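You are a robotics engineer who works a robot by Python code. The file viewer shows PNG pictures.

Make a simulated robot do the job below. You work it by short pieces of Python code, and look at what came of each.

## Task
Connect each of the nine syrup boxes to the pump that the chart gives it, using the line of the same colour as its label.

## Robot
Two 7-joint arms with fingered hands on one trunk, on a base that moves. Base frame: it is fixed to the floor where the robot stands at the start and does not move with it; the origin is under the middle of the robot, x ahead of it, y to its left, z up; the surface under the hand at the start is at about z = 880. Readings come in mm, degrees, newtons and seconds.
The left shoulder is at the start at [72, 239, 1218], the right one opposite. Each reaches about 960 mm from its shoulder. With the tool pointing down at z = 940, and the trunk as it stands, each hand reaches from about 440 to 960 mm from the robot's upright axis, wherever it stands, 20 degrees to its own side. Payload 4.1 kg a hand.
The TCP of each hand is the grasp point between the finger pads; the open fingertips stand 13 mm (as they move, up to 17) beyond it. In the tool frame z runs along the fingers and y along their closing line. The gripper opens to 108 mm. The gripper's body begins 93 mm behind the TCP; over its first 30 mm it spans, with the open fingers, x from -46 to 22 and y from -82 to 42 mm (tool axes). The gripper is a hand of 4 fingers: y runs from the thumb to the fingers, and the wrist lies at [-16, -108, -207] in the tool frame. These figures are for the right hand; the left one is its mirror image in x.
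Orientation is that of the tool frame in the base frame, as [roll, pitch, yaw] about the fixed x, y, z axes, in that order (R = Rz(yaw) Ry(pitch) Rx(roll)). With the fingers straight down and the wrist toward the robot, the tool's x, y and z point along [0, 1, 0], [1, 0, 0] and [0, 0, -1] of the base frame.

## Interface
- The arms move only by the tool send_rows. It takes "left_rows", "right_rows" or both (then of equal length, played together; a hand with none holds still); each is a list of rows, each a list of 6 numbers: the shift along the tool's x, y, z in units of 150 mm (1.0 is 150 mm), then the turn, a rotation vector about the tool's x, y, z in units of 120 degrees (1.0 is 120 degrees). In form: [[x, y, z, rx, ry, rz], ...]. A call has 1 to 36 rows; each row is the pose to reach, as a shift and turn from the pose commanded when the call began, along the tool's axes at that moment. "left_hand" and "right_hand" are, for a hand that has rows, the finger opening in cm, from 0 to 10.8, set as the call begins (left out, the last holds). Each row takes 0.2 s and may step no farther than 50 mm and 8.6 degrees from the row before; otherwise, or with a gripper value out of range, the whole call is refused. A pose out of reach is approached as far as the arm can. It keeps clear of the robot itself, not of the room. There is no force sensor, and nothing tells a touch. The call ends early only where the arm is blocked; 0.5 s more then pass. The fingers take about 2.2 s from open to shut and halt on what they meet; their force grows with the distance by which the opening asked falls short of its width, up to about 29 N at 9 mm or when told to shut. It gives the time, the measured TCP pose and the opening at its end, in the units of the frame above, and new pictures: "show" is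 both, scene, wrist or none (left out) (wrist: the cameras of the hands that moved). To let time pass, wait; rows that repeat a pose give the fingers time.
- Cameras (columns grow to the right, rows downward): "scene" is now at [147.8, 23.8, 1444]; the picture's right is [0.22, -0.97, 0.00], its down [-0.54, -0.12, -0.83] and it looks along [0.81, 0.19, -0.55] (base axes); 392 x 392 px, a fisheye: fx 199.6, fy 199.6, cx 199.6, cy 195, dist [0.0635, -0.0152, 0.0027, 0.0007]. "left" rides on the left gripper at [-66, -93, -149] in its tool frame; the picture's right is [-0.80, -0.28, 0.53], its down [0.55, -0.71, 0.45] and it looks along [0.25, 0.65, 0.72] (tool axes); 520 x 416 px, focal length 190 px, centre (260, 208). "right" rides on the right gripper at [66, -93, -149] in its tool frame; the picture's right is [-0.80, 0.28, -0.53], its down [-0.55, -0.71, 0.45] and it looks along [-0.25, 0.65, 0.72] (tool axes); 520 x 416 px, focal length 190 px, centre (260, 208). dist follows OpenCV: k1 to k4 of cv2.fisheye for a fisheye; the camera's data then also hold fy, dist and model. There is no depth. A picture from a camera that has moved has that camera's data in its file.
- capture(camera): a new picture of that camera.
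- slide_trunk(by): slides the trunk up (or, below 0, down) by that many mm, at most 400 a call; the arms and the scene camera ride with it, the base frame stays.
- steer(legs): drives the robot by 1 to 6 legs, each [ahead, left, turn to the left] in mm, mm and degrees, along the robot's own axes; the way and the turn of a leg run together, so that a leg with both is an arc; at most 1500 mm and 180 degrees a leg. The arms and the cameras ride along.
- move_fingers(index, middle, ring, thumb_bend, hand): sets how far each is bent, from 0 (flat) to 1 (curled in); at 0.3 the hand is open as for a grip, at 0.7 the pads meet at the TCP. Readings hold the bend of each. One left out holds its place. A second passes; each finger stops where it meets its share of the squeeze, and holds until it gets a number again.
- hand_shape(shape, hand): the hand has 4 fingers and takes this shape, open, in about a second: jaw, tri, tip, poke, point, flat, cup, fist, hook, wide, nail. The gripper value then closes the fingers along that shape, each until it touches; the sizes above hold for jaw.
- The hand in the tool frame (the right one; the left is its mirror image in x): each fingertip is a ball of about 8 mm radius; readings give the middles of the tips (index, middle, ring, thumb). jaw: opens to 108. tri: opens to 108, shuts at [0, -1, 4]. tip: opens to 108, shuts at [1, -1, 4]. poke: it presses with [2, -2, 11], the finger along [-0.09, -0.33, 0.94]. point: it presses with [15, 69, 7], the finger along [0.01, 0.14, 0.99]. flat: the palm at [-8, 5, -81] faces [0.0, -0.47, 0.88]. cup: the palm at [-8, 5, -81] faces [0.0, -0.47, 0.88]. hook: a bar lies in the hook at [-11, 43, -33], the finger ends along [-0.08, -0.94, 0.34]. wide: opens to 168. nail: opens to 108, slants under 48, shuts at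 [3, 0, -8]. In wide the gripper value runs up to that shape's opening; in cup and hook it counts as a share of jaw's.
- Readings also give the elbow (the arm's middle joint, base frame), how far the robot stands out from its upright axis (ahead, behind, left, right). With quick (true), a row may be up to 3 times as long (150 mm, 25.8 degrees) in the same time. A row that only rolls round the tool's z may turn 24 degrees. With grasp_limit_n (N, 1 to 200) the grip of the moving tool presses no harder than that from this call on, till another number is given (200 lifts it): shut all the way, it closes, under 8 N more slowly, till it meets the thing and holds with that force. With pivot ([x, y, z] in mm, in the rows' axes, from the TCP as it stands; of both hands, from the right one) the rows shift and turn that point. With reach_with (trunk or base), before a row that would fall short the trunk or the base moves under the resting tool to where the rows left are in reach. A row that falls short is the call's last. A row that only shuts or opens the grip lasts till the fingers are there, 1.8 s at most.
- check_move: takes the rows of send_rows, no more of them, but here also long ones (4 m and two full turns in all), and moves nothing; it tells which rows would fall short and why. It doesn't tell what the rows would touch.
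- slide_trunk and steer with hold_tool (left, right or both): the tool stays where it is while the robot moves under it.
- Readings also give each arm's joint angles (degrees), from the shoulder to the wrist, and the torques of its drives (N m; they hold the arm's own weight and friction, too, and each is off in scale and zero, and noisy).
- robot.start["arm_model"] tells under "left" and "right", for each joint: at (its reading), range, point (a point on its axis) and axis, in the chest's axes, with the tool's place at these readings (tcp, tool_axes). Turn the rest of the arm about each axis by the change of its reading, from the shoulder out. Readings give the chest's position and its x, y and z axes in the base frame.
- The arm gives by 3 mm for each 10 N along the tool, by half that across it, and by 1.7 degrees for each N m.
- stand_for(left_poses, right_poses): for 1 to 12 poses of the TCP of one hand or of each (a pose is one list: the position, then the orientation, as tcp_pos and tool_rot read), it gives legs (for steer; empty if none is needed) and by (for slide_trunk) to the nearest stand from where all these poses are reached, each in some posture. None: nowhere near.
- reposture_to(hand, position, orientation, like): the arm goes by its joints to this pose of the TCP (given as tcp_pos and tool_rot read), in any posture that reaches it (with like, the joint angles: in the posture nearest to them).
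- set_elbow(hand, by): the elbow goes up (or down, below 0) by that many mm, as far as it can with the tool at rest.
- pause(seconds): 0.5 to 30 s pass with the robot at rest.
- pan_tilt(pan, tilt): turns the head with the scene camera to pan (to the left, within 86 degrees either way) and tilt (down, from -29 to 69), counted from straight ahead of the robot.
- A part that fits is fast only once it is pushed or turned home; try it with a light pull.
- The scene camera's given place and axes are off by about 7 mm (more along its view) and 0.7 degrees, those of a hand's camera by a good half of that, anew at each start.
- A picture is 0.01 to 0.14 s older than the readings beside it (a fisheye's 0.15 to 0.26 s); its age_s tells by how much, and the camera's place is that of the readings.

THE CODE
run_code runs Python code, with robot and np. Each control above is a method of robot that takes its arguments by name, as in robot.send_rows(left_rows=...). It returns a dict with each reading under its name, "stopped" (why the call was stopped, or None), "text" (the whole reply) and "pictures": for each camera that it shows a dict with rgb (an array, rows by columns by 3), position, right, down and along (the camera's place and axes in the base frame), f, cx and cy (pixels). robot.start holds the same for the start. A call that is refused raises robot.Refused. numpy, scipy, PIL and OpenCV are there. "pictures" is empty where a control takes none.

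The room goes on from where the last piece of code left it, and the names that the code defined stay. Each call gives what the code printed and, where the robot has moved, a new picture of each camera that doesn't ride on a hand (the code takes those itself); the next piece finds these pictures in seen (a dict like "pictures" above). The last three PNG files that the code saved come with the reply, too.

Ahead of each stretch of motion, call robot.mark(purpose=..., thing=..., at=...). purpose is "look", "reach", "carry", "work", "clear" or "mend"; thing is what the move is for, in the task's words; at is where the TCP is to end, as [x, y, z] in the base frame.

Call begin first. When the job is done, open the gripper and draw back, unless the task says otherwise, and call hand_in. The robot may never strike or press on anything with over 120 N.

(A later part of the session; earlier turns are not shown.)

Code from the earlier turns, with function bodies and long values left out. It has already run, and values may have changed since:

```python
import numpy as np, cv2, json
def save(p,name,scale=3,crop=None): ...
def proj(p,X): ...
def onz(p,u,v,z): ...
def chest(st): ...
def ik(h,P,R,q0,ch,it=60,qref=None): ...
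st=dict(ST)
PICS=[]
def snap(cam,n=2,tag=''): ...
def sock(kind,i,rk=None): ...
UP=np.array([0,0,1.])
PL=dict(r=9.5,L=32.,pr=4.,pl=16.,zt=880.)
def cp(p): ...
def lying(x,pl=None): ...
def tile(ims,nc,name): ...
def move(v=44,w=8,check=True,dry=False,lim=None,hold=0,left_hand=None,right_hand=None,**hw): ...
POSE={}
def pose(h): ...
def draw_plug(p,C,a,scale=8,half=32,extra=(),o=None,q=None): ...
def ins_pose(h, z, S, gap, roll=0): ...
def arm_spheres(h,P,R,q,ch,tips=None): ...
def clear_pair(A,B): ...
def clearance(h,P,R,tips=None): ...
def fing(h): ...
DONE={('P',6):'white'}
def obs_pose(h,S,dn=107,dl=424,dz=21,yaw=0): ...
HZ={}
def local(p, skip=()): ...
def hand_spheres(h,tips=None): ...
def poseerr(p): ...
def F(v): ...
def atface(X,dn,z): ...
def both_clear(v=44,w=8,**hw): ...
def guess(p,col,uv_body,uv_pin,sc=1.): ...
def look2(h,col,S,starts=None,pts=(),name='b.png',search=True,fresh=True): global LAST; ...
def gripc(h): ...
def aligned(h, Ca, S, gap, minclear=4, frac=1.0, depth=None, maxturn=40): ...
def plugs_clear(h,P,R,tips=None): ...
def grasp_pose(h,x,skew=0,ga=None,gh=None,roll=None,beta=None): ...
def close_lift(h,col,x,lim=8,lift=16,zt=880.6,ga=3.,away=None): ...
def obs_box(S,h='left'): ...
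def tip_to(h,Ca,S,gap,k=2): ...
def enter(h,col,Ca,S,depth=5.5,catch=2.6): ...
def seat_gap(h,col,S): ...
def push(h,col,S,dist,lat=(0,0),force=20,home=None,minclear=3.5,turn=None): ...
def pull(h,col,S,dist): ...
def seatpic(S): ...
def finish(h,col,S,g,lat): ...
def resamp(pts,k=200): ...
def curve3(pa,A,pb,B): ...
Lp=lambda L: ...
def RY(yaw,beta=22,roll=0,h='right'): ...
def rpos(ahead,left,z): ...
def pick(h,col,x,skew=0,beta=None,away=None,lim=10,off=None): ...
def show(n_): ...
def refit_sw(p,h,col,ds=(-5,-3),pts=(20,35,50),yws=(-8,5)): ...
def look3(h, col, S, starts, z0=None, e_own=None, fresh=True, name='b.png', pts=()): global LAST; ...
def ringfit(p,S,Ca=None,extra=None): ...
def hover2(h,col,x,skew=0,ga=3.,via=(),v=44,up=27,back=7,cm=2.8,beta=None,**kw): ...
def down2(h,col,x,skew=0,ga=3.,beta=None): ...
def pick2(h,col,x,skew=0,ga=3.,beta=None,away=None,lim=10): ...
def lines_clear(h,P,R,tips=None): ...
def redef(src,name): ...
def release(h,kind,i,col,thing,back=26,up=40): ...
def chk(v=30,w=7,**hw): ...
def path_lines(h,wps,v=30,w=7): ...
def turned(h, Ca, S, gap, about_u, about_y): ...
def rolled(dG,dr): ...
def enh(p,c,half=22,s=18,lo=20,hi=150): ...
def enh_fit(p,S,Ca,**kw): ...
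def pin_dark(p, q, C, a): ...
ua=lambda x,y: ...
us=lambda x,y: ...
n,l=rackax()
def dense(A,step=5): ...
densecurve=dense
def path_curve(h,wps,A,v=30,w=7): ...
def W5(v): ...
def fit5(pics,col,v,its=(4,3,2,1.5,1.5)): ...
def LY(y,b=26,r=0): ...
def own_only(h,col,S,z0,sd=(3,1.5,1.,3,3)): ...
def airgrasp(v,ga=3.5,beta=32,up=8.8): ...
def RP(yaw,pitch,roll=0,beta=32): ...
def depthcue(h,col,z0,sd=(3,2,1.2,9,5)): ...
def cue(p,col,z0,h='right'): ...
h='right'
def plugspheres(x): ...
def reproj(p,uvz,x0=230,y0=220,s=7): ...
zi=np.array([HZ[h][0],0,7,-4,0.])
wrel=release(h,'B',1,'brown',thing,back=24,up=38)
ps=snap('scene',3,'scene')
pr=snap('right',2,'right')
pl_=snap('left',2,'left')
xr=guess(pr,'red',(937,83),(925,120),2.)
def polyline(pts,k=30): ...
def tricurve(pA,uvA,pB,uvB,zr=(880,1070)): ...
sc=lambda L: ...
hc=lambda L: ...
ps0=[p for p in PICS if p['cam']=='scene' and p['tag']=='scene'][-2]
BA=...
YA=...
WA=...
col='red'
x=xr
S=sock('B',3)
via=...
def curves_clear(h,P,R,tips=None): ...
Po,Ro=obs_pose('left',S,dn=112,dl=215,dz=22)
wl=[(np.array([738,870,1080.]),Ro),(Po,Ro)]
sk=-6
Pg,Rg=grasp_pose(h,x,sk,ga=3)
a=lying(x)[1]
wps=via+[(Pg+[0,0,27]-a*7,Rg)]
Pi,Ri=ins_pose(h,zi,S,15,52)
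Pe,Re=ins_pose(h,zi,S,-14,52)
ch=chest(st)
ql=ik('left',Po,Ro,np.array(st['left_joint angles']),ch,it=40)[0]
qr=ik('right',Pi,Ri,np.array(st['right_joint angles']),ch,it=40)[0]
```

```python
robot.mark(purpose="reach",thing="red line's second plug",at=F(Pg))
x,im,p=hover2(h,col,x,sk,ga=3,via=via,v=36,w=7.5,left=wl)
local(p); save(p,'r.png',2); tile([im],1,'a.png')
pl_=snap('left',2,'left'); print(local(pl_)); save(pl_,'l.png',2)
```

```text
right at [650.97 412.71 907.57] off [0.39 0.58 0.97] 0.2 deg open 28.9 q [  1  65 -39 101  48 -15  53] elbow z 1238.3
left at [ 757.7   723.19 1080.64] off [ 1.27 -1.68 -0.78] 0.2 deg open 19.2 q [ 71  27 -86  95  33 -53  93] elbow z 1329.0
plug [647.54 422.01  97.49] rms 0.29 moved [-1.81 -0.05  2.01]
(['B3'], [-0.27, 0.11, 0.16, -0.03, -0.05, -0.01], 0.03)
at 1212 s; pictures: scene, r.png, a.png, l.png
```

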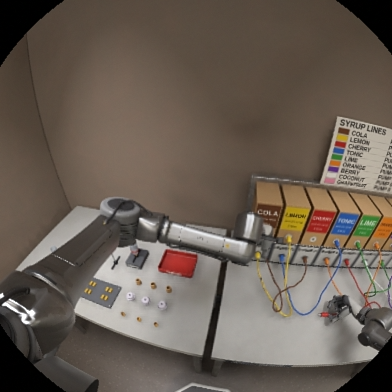

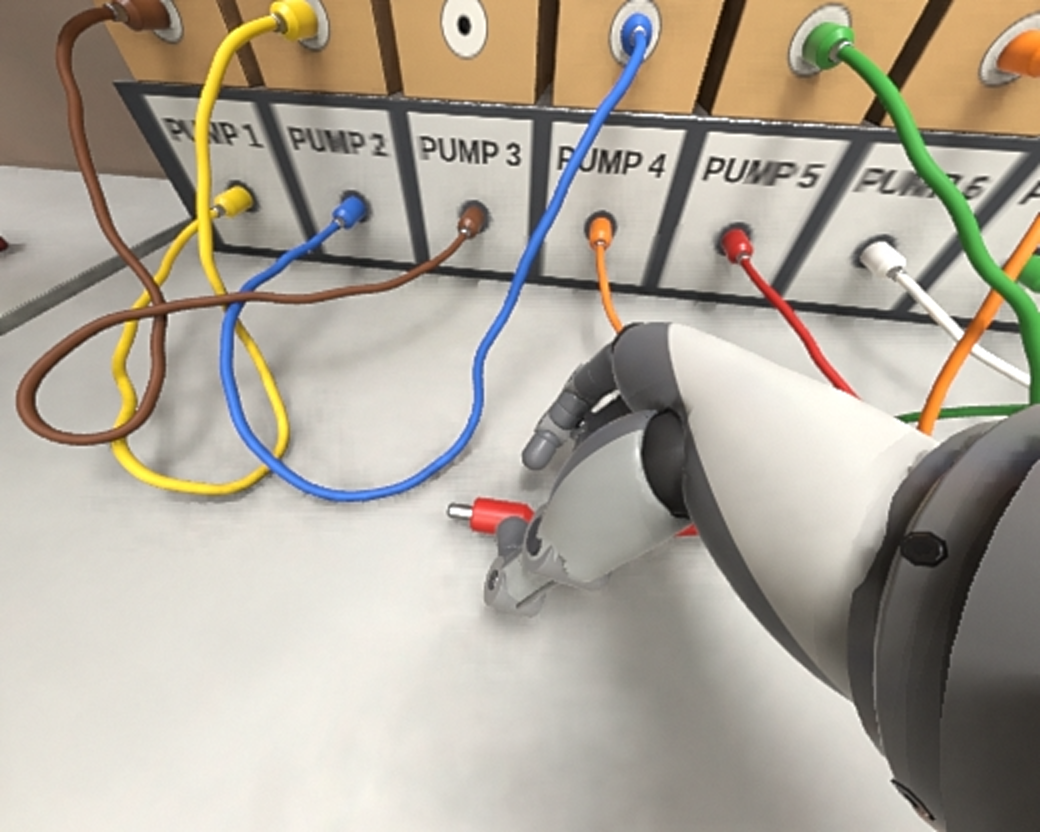

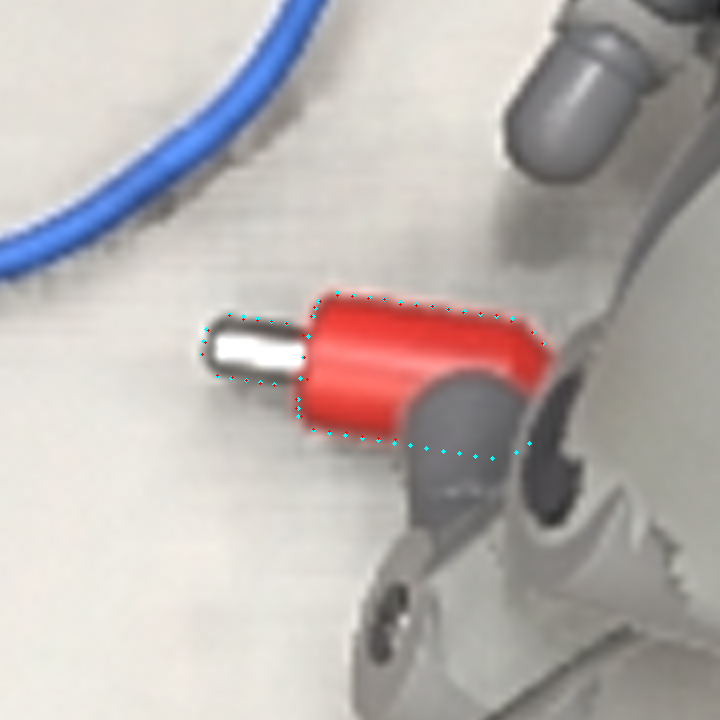

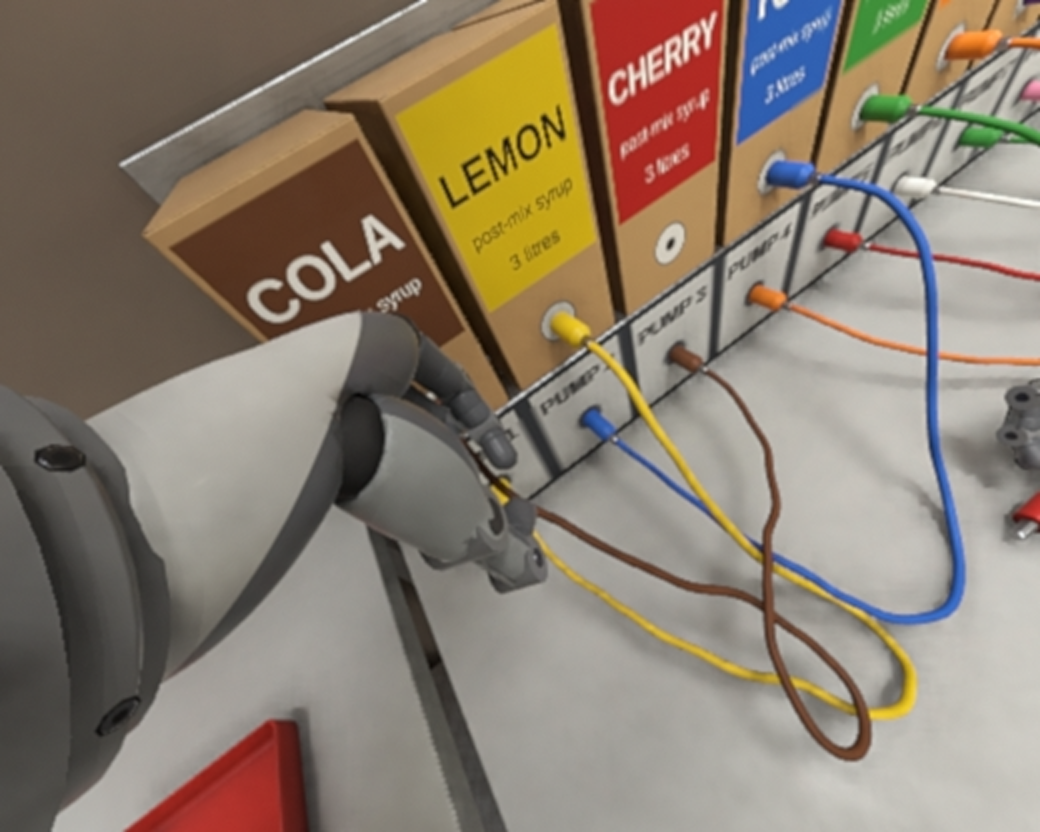

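```python
sk=-4; Pg,Rg=grasp_pose(h,x,sk,ga=3); roll=50
Pi,Ri=ins_pose(h,zi,S,16,roll)
cv=[(np.array([640,425,965.]),RY(82,30,8)),(np.array([665,470,1035.]),RY(56,28,24)),(np.array([750,508,1064.]),RY(26,30,42))]
wps=[(Pg,Rg),(Pg+[0,0,16],Rg)]+cv+[(Pi,Ri)]
t_=chk(30,7,right=wps); print(t_); 
for nm,A in (('Y',YA),('B',BA),('W',WA)): print(nm,path_curve(h,wps,A,30,7))
both_clear(30,7,right=wps)
assert 'every row is in reach' in t_
robot.mark(purpose="reach",thing="red line's second plug",at=F(Pg))
x=pick2(h,col,x,sk,ga=3,lim=10,away=np.array([-3,0,0.]))
cue(PICS[-1],col,HZ[h])
```

```text
18 rows: every row is in reach
Y [144, 143, 147, 154, 153, 153, 156, 161, 161, 150, 140, 132, 124, 116, 104, 92, 84, 82]
B [20, 19, 31, 47, 51, 56, 63, 72, 74, 71, 69, 67, 66, 64, 56, 50, 47, 47]
W [143, 139, 141, 148, 146, 144, 143, 143, 140, 134, 128, 124, 121, 117, 108, 101, 94, 91]
arms, rack, table, plugs: [[348, 339, 317, 293, 270, 249, 231, 216, 210, 211, 210, 199, 188, 178, 166, 159, 157, 158], [207, 209, 212, 215, 210, 205, 201, 197, 188, 175, 163, 150, 138, 124, 101, 78, 52, 41], [11, 25, 53, 80, 96, 110, 124, 138, 147, 150, 153, 156, 159, 160, 156, 152, 147, 146], [166, 166, 169, 175, 172, 165, 160, 157, 150, 139, 128, 118, 110, 99, 81, 65, 51, 48]]
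right at [650.14 417.83 881.34] off [ 2.02 -1.23  1.74] 0.1 deg open 29.8 q [  8  66 -49  96  56  -9  46] elbow z 1248.7
plug [646.71 421.64  98.85] rms 0.41 in tool [ 4.01 -3.19  7.86 -5.39  0.04] t 1213.2 open 29.8 idx [1.0, 22.0, -7.8] th [0.0, -22.5, -8.6] mid z -50.8
[646.43 417.2  879.78] t 1215.2 open 16.6 idx [2.5, 13.9, -8.0] th [1.0, -16.2, -10.0] mid z -56.9
lay [ 4.41  0.53  9.42 -5.4  -0.01] gripped [ 4.23 -0.78  8.01 -3.6  -0.07] 0.36
right at [641.91 416.8  894.25] off [-1.52 -0.4  -1.53] 0.2 deg open 14.5 q [  5  67 -46  99  54 -11  48] elbow z 1252.1
t 1216.4 open 14.5 idx [2.9, 13.8, -7.2] th [0.8, -16.2, -9.7] mid z -62.1
lifted [ 4.78 -0.41  6.31 -5.35  0.98] 0.30
821 lifted red 1216.4 [ 5.41  0.73  4.68 -6.76  2.01] 0.27 | apart 30.2 open 14.5 | deeper 1.3
at 1216 s; pictures: scene, a.png
```

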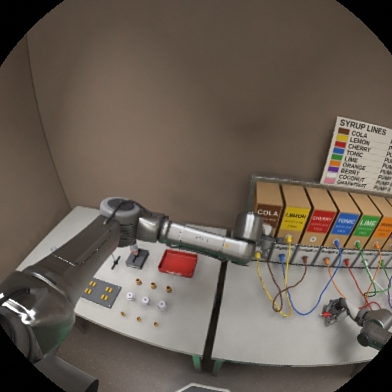

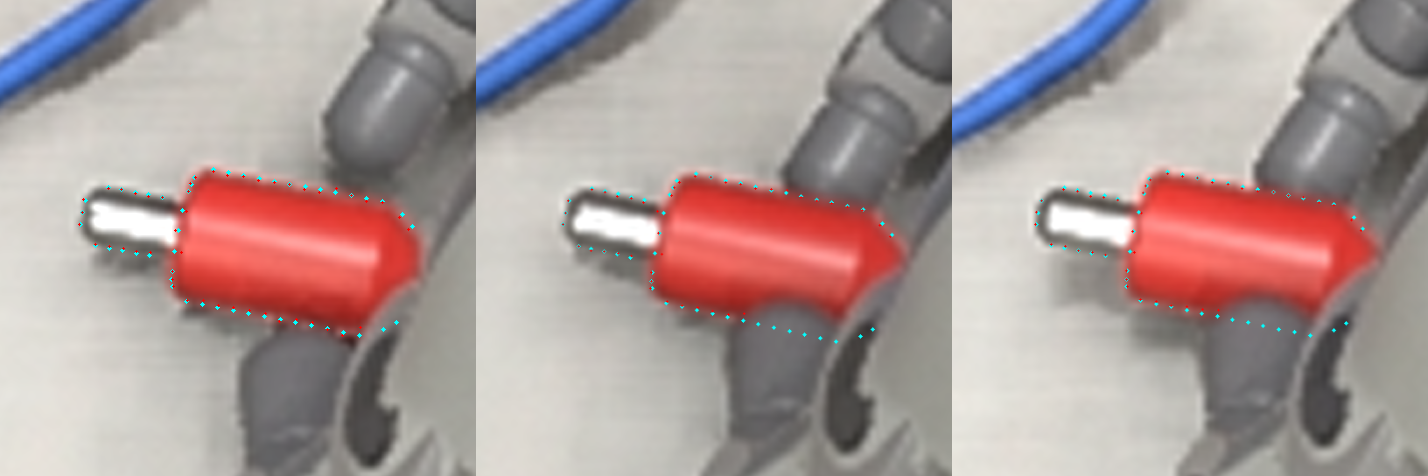

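```python
zi=np.array([HZ[h][0],-1,7,-6,0.]); Pi,Ri=ins_pose(h,zi,S,16,roll)
robot.mark(purpose="carry",thing="red line's plug to the cherry box",at=F(Pi))
move(right=cv+[(Pi,Ri)],v=28,w=7,right_hand=0,lim=12); print(fing(h))
Ca=look2(h,col,S,starts=np.arange(-30,31,10))
save(LAST[1],'l.png',2)
```

```text
right at [ 847.14  527.81 1055.37] off [-0.06  2.62  0.83] 0.4 deg open 13.4 q [ 32  41 -24  94  45 -83 146] elbow z 1187.4
t 1220.3 open 13.4 idx [2.1, 13.2, -8.0] th [0.8, -16.2, -9.7] mid z -63.9
own 29.8 [ 5.06 -0.44  5.78 -5.49  1.25]
rings ([-0.01, -0.26, -0.73], 48) ([0.02, 0.04, -0.65], 45)
  score 60.9 [28.1 16.5] [ 5.6  -2.4   8.84 -9.91  9.86]
  score 60.9 [28.1 16.5] [ 5.61 -2.38  8.8  -9.87  9.78]
  score 53.4 [25.9 14.6] [ 5.13 -2.    8.33 -9.18  7.74]
pin end: gap 15.3 left -1.0 up 7.4 | yaw -4.9 pitch 9.6
at 1225 s; pictures: scene, b.png, l.png
```

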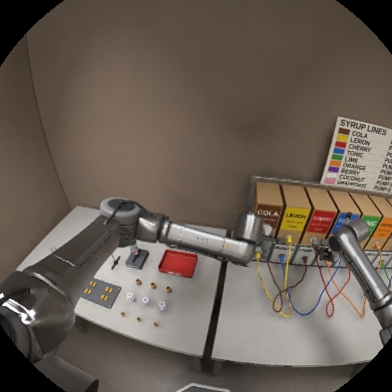

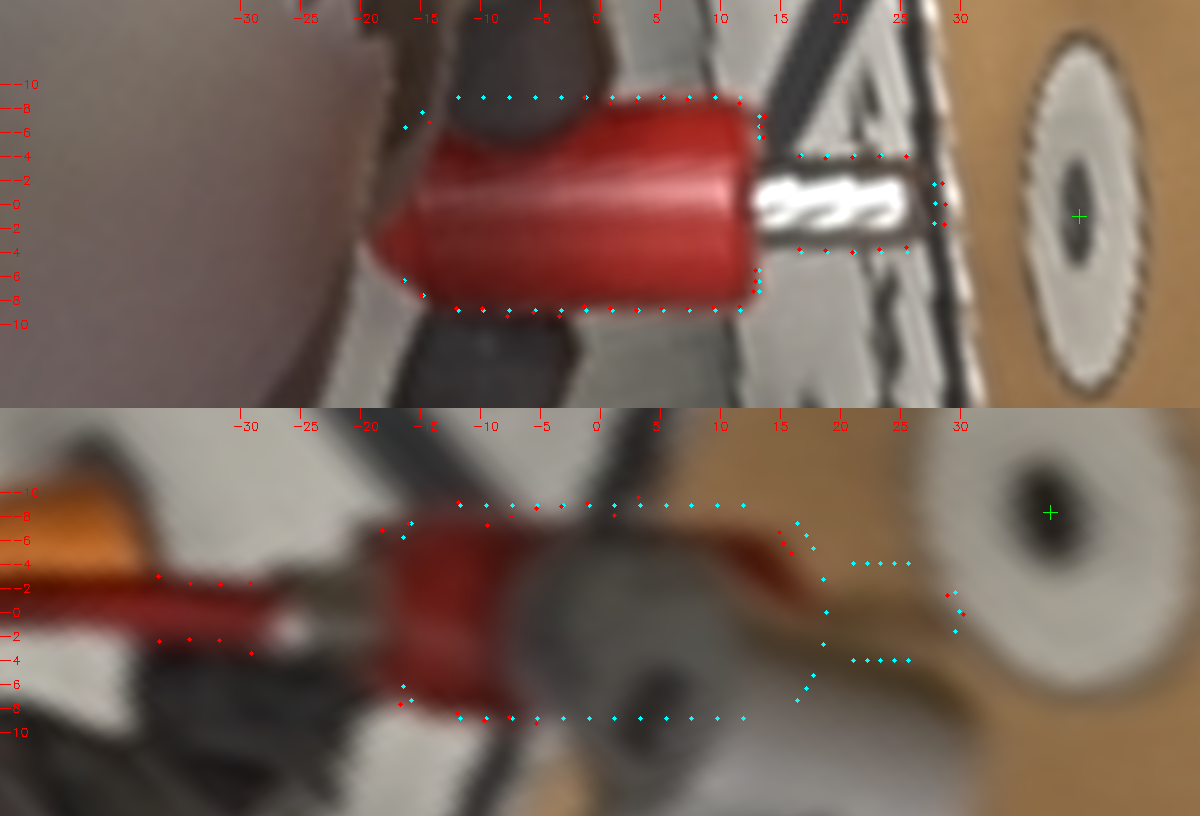

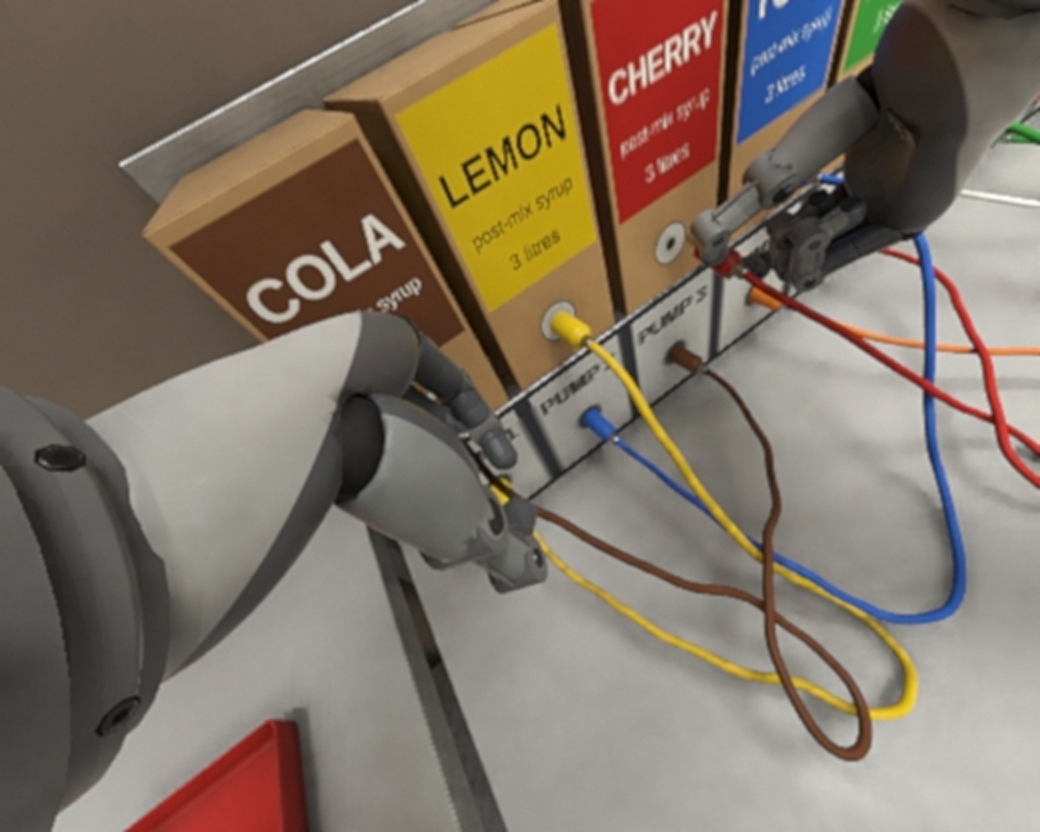

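```python
POSE[h]=poseerr(LAST[0]); Pt,Rt=aligned(h,Ca,S,gap=5,frac=.6,depth=5.5); print(curves_clear(h,Pt+n*19,Rt),plugs_clear(h,Pt+n*19,Rt))
move(right=[(Pt,Rt)],v=6,w=3)
Ca=look2(h,col,S,search=False,starts=HZ[h][4]+np.array([-4,0,4]))
```

```text
left tipped by 0.0, clearance 6.0
{'Y': 81, 'B': 38, 'W': 94} {'B4': 35.6}
right at [ 855.24  528.55 1052.73] off [-0.92  1.    1.65] 0.3 deg open 13.0 q [ 36  40 -26  87  51 -86 142] elbow z 1208.2
rings ([0.71, 0.54, -0.48], 47) ([0.57, -0.52, -0.58], 30)
  score 67.6 [28.9 18.7] [  5.59  -1.25   8.02 -11.92  12.43]
  score 66.8 [28.6 18.7] [  5.62  -1.19   7.93 -11.8   12.27]
  score 66.3 [28.6 18.2] [  5.61  -1.25   8.   -11.84  12.39]
pin end: gap 5.5 left 0.3 up 1.6 | yaw -2.6 pitch 6.8
at 1231 s; pictures: scene, b.png
```

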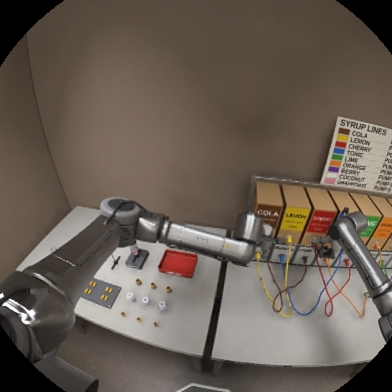

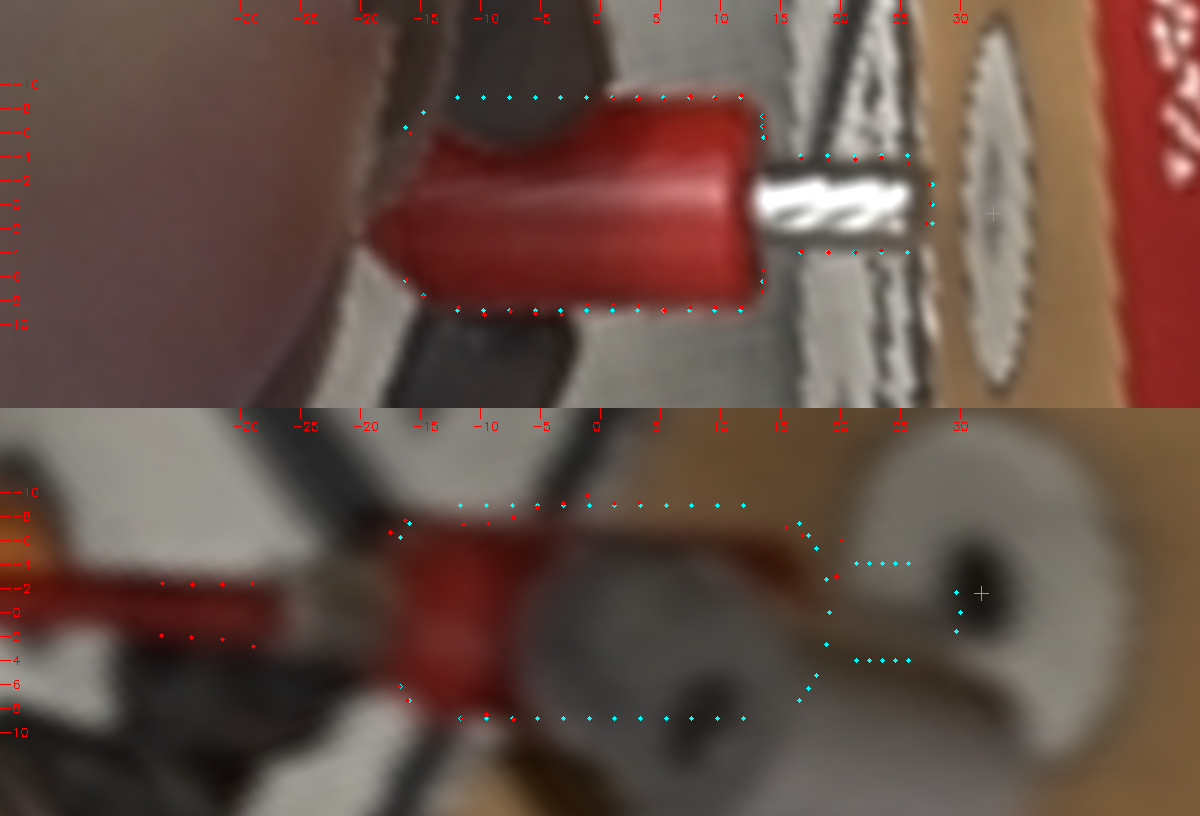

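```python
save(LAST[1],'l.png',16,(320,100,390,150))
```

```text
    h=own['cam']; oth['occ']=occluders(own); qs=[cp(own),dict(cp(oth),line=True)]; best=[]; sd=np.array(sd,float)
    P,R=picpose(own); q0=cor(own); M0=np.stack([q0['right'],q0['down'],q0['along']],1); M1=np.stack([qs[0]['right'],qs[0]['down'],qs[0]['along']],1); D=M1@M0.T
        best.append((5*float(np.clip(pin_dark(oth,qs[1],*W(z))/18,0,1))+sc[0]+2*sc[1]-.5*float((((z-z0)/sd)**2).sum())-float((pres(z)**2).sum())*.3,z,obs,sc))
at 1231 s; pictures: l.png
```

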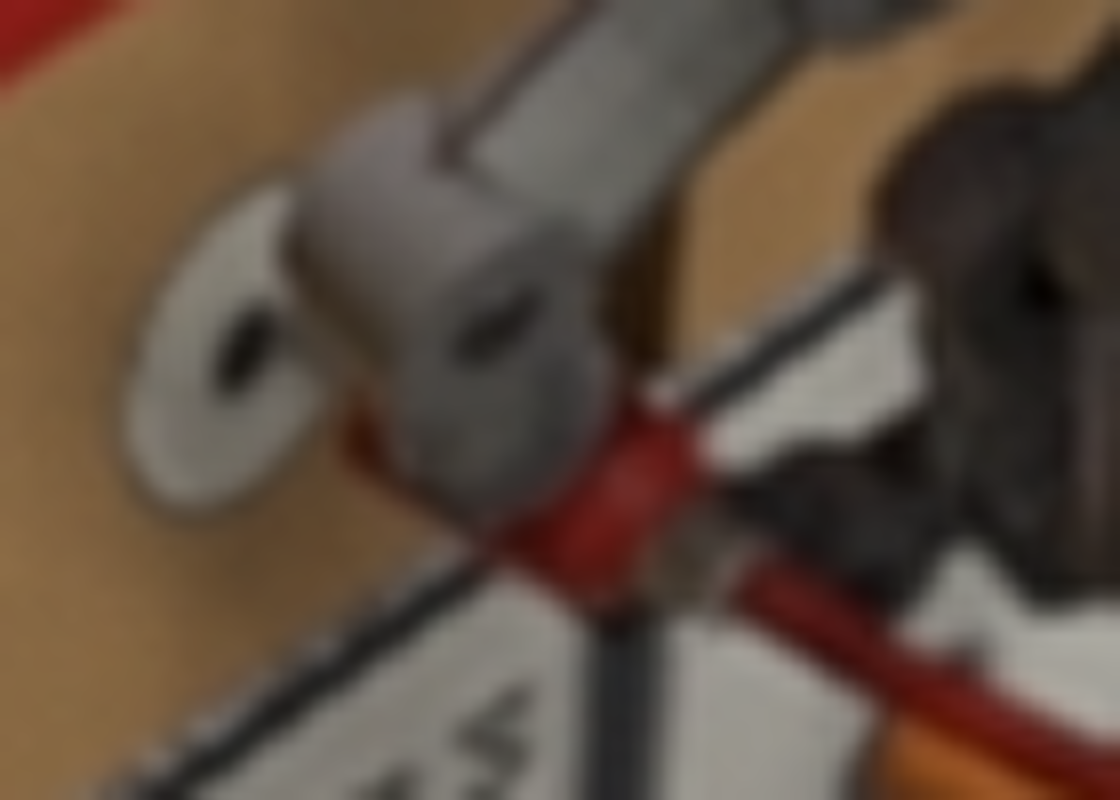

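```python
def rect_pts(p,Ca,L,k=1):
    q=cp(p); e=np.cross(Ca[0]-q['position'],Ca[1]); e/=np.linalg.norm(e)
    return [(k,s_,*proj(q,Ca[0]+Ca[1]*s_+e*v_),sg) for s_,v_,sg in L]
pts=rect_pts(LAST[1],Ca,[(26,2.4,.1),(12,1.6,.15),(-12,.6,.15),(-27,.2,.15)])
Ca0=Ca
Ca=look2(h,col,S,search=False,fresh=False,starts=np.array([12,16,20.]),pts=pts)
```

```text
rings ([0.03, -0.15, -0.41], 45) ([0.01, -0.01, -0.58], 30)
  score 67.2 [27.7 17.8] [  5.11  -1.96   9.17 -12.95  14.82]
  score 67.2 [27.7 17.8] [  5.11  -1.96   9.17 -12.95  14.82]
  score 67.2 [27.7 17.8] [  5.11  -1.96   9.17 -12.95  14.82]
pin end: gap 5.9 left -0.5 up 4.0 | yaw -3.7 pitch 9.0
at 1231 s; pictures: b.png
```

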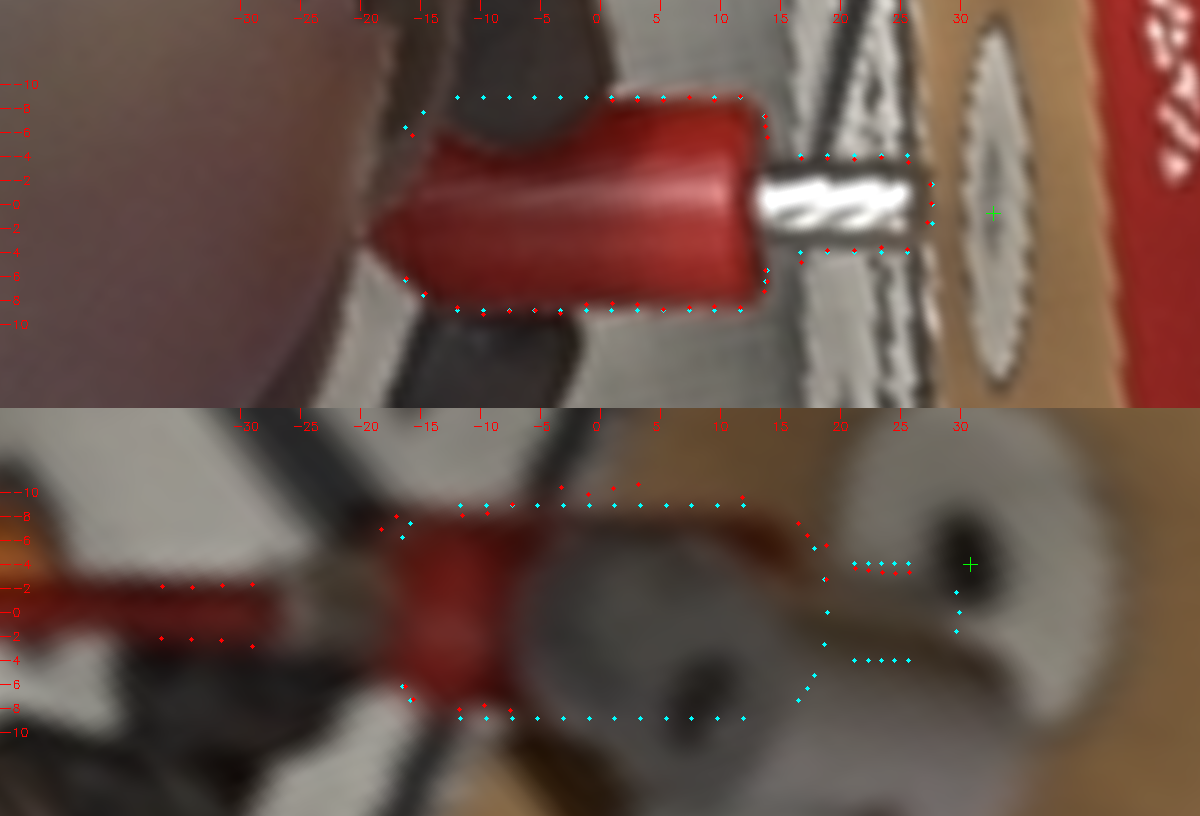

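```python
robot.mark(purpose="work",thing="red line's plug into the cherry box",at=F(pose(h)[0]+n*20-UP*3))
POSE[h]=poseerr(LAST[0]); Pt,Rt=aligned(h,Ca,S,gap=3,frac=.0,depth=5.5)
move(right=[(Pt,Rt)],v=6,w=3)
Ca=look2(h,col,S,search=False,starts=HZ[h][4]+np.array([0,3]))
```

```text
left tipped by 0.0, clearance 4.9
right at [ 857.99  529.13 1045.5 ] off [-0.77 -0.18 -3.19] 0.1 deg open 13.9 q [ 37  40 -26  86  50 -86 141] elbow z 1206.7
rings ([0.59, 0.53, -0.48], 43) ([0.48, -0.47, -0.64], 31)
  score 67.4 [27.  18.1] [  5.33  -2.94   9.87 -11.9   13.9 ]
  score 66.7 [26.2 18.1] [  5.32  -2.94   9.88 -11.9   13.92]
pin end: gap 2.6 left -0.3 up -2.8 | yaw -3.7 pitch 7.6
at 1237 s; pictures: scene, b.png
```

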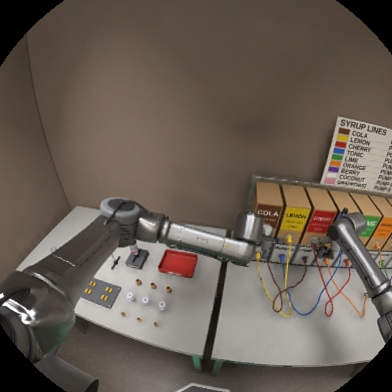

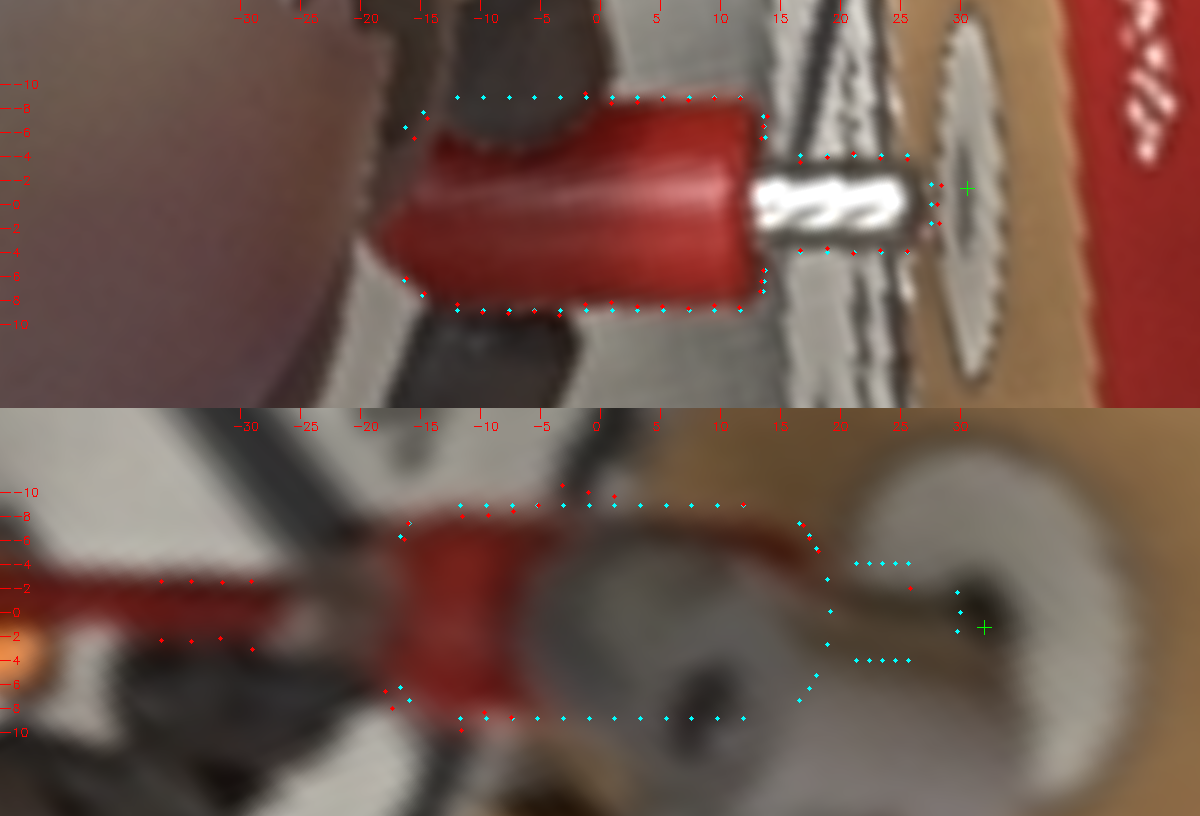

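```python
pts=rect_pts(LAST[1],Ca,[(26,1.9,.1),(12,1.4,.15),(-12,.4,.15),(-27,0.,.15)])
Ca=look2(h,col,S,search=False,fresh=False,starts=np.array([15.]),pts=pts)
print(POSE)
```

```text
rings ([-0.05, 0.11, -0.41], 40) ([-0.0, 0.0, -0.64], 31)
  score 65.2 [26.1 17.3] [  4.88  -3.41  10.65 -12.79  15.86]
pin end: gap 3.1 left -1.1 up -1.0 | yaw -4.6 pitch 9.4
{'right': (array([ 857.99,  529.13, 1045.5 ]), array([[ 0.94, -0.06,  0.35],
       [-0.3 , -0.66,  0.69],
       [ 0.19, -0.75, -0.63]]))}
at 1237 s; pictures: b.png
```

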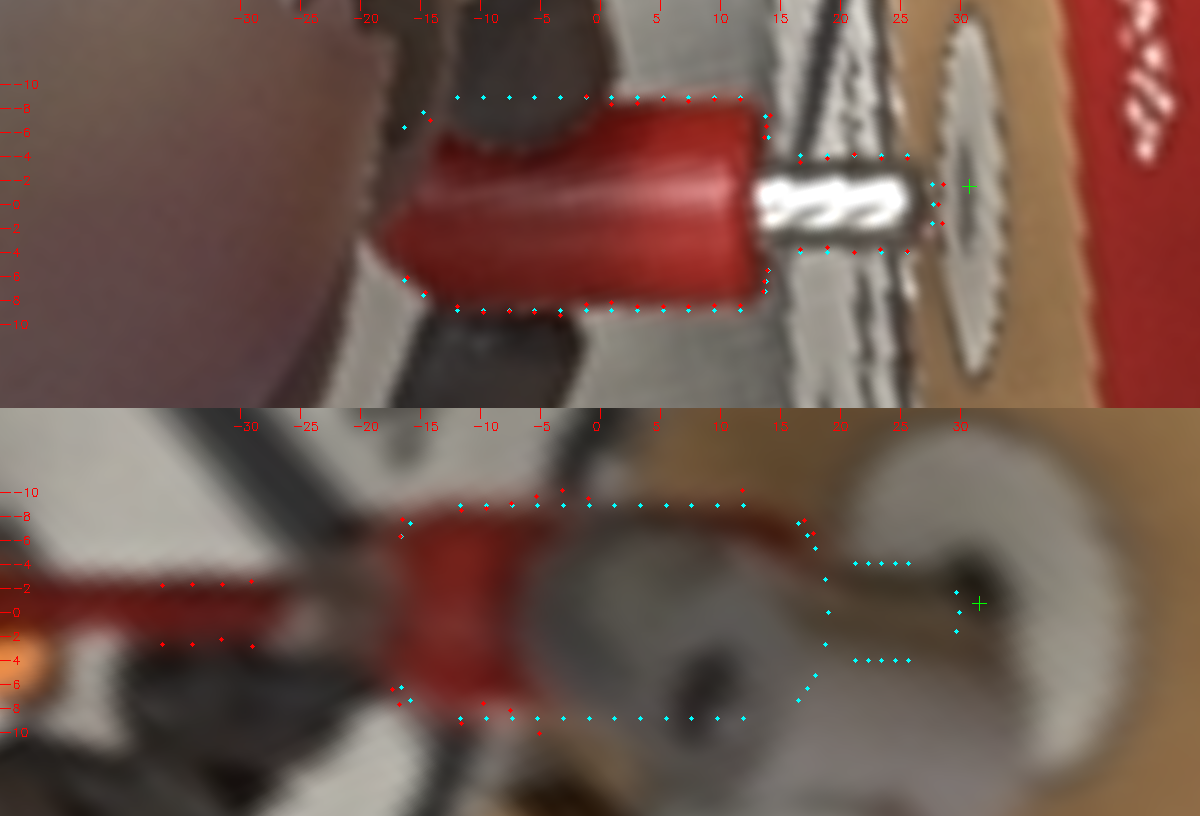

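```python
thing="red line's plug into the cherry box"
g,Ca,lat=enter(h,col,Ca,S)
print(g,lat,clearance(h,*pose(h)))
if g<12.0:
    g,short=finish(h,col,S,g,lat)
    print(g,short)
```

```text
hand off [-1.17 -0.6   0.99] t 1238.5 open 13.8 idx [3.8, 14.4, -8.1] th [1.0, -15.9, -8.6] mid z -62.5
rings ([0.15, 0.58, -0.26], 36) ([0.6, -0.79, -0.47], 23)
  score 62.8 [22.5 19.5] [ 5.33 -0.57  6.77 -9.28  6.31]
  score 62.6 [22.5 19.4] [ 5.33 -0.57  6.76 -9.25  6.32]
  score 62.6 [22.5 19.4] [ 5.33 -0.56  6.76 -9.25  6.31]
pin end: gap -4.0 left -0.3 up -2.0 | yaw 0.3 pitch 0.8
body to face 10.4 (free 8.9); grip left -0.5 up -2.5
10.405303642745807 (0.536496998885966, 2.5336037004690297) (np.float64(6.1), np.float64(152.1))
rings ([0.21, 1.4, -0.26], 32) ([0.6, -0.74, -0.45], 19)
  score 64.1 [19.2 21.2] [ 2.52  0.46  6.93 -4.95  3.31]
pin end: gap -13.6 left -1.0 up -1.0 | yaw -0.3 pitch -1.2
pushed (back 2.0, turn 2.3): body to face 0.8 arm short 2.7 clear 3.8 t 1240.0 open 12.6 idx [2.9, 13.4, -8.0] th [0.9, -13.3, -10.1] mid z -62.5
rings ([0.16, -0.66, -0.2], 33) ([0.29, 0.04, -0.45], 21)
  score 75.9 [23.4 23.8] [ 3.89  0.7   6.89 -4.63  2.93]
pin end: gap -13.7 left 0.3 up -0.8 | yaw -0.0 pitch -1.6
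pulled: body to face 0.7 hand moved -0.8
0.6987316664390679 2.713996069590751
at 1241 s; pictures: scene, b.png, s.png, a.png
```

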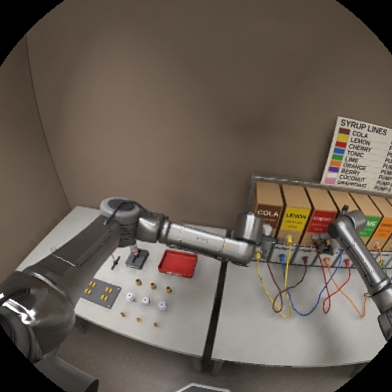

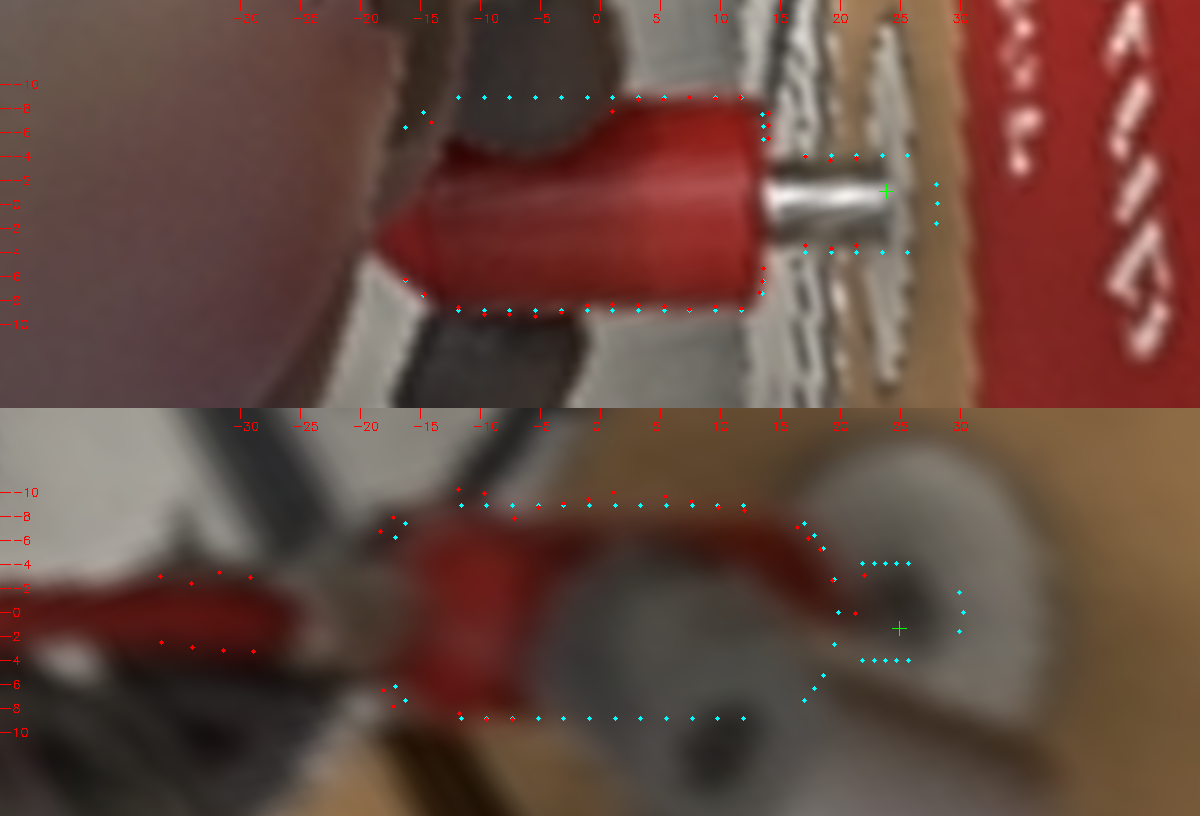

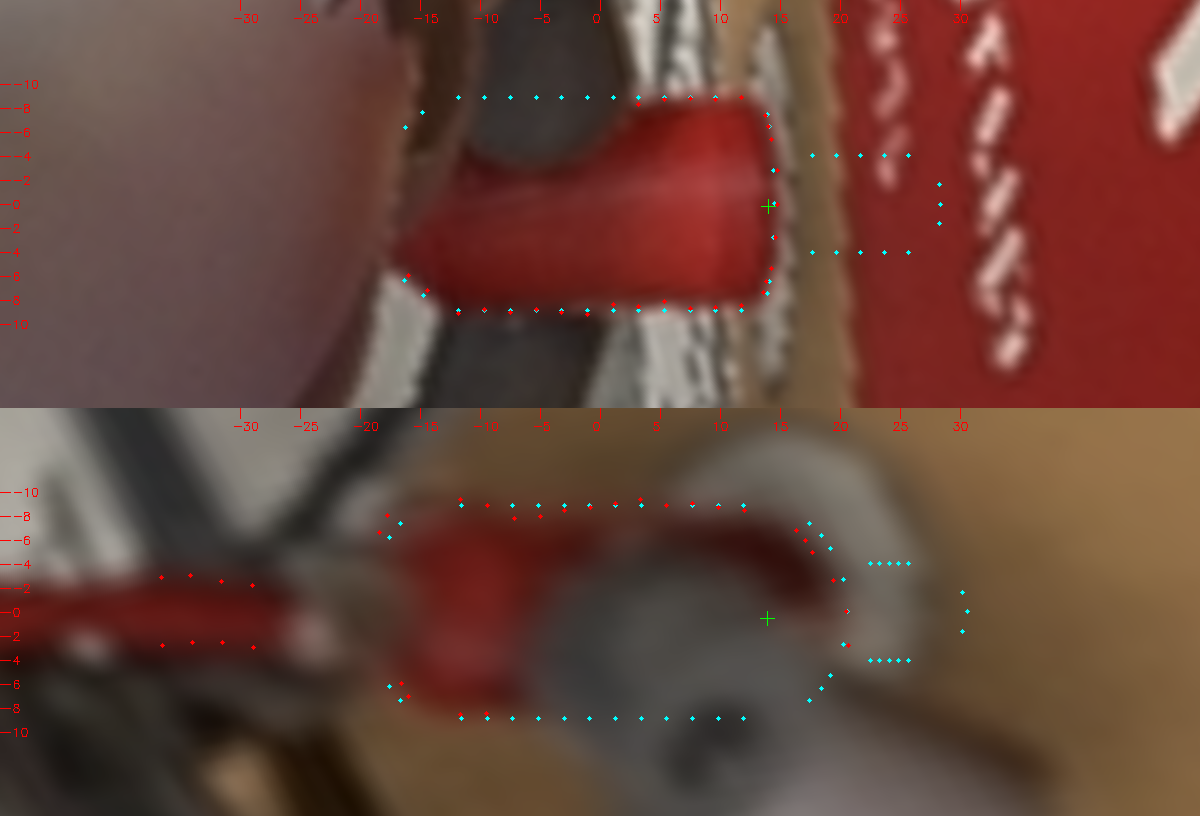

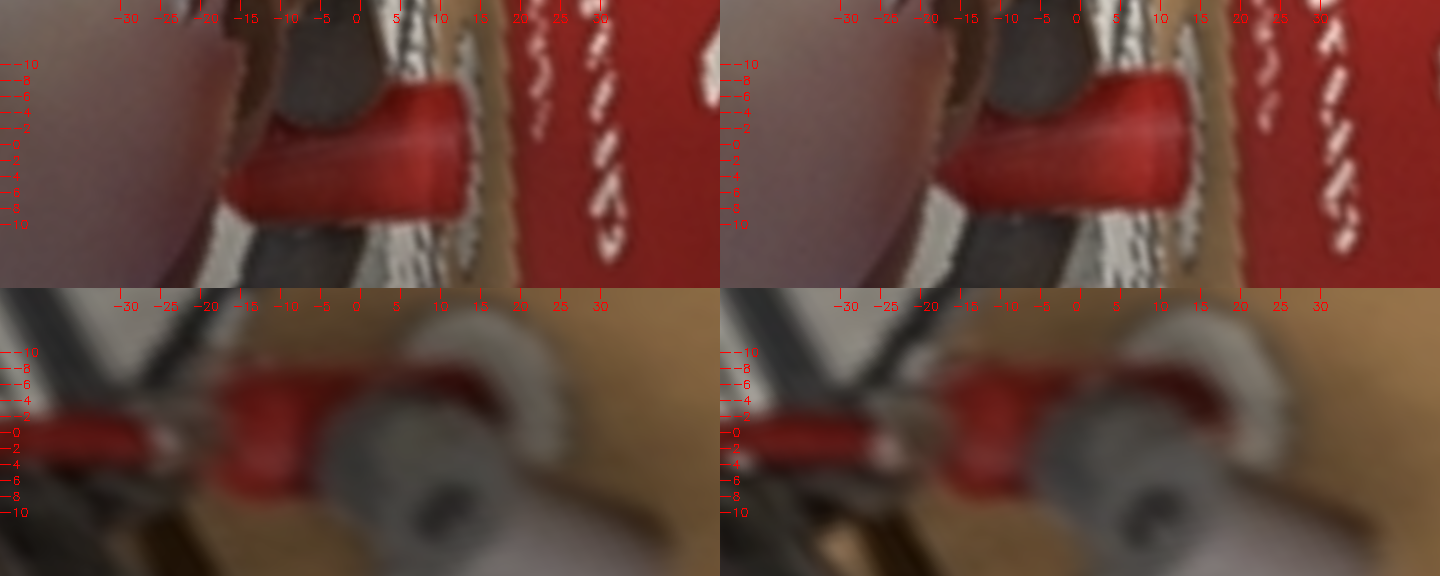

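```python
wrel=release(h,'B',3,'red',thing,back=26,up=38)
pr=snap('right',3,'right'); save(pr,'r.png',2)
pl_=snap('left',3,'left'); save(pl_,'l.png',2)
print(DONE,len(DONE)); print(PL)
```

```text
right opening 27.9 tips [[1.8, 20.6, -7.2], [-8.8, -4.1, -51.8], [-27.1, -6.8, -60.4], [-0.9, -22.7, -9.1]] t 1242.4
{('P', 6): 'white', ('P', 9): 'purple', ('P', 7): 'green', ('P', 8): 'pink', ('B', 8): 'white', ('B', 9): 'pink', ('B', 7): 'purple', ('B', 6): 'orange', ('P', 4): 'orange', ('P', 5): 'red', ('B', 4): 'blue', ('P', 1): 'yellow', ('B', 2): 'yellow', ('P', 2): 'blue', ('B', 5): 'green', ('P', 3): 'brown', ('B', 1): 'brown', ('B', 3): 'red'} 18
{'r': 8.9, 'L': 26.5, 'pr': 4.0, 'pl': 14.4, 'zt': 880.3}
at 1242 s; pictures: scene, r.png, l.png
```

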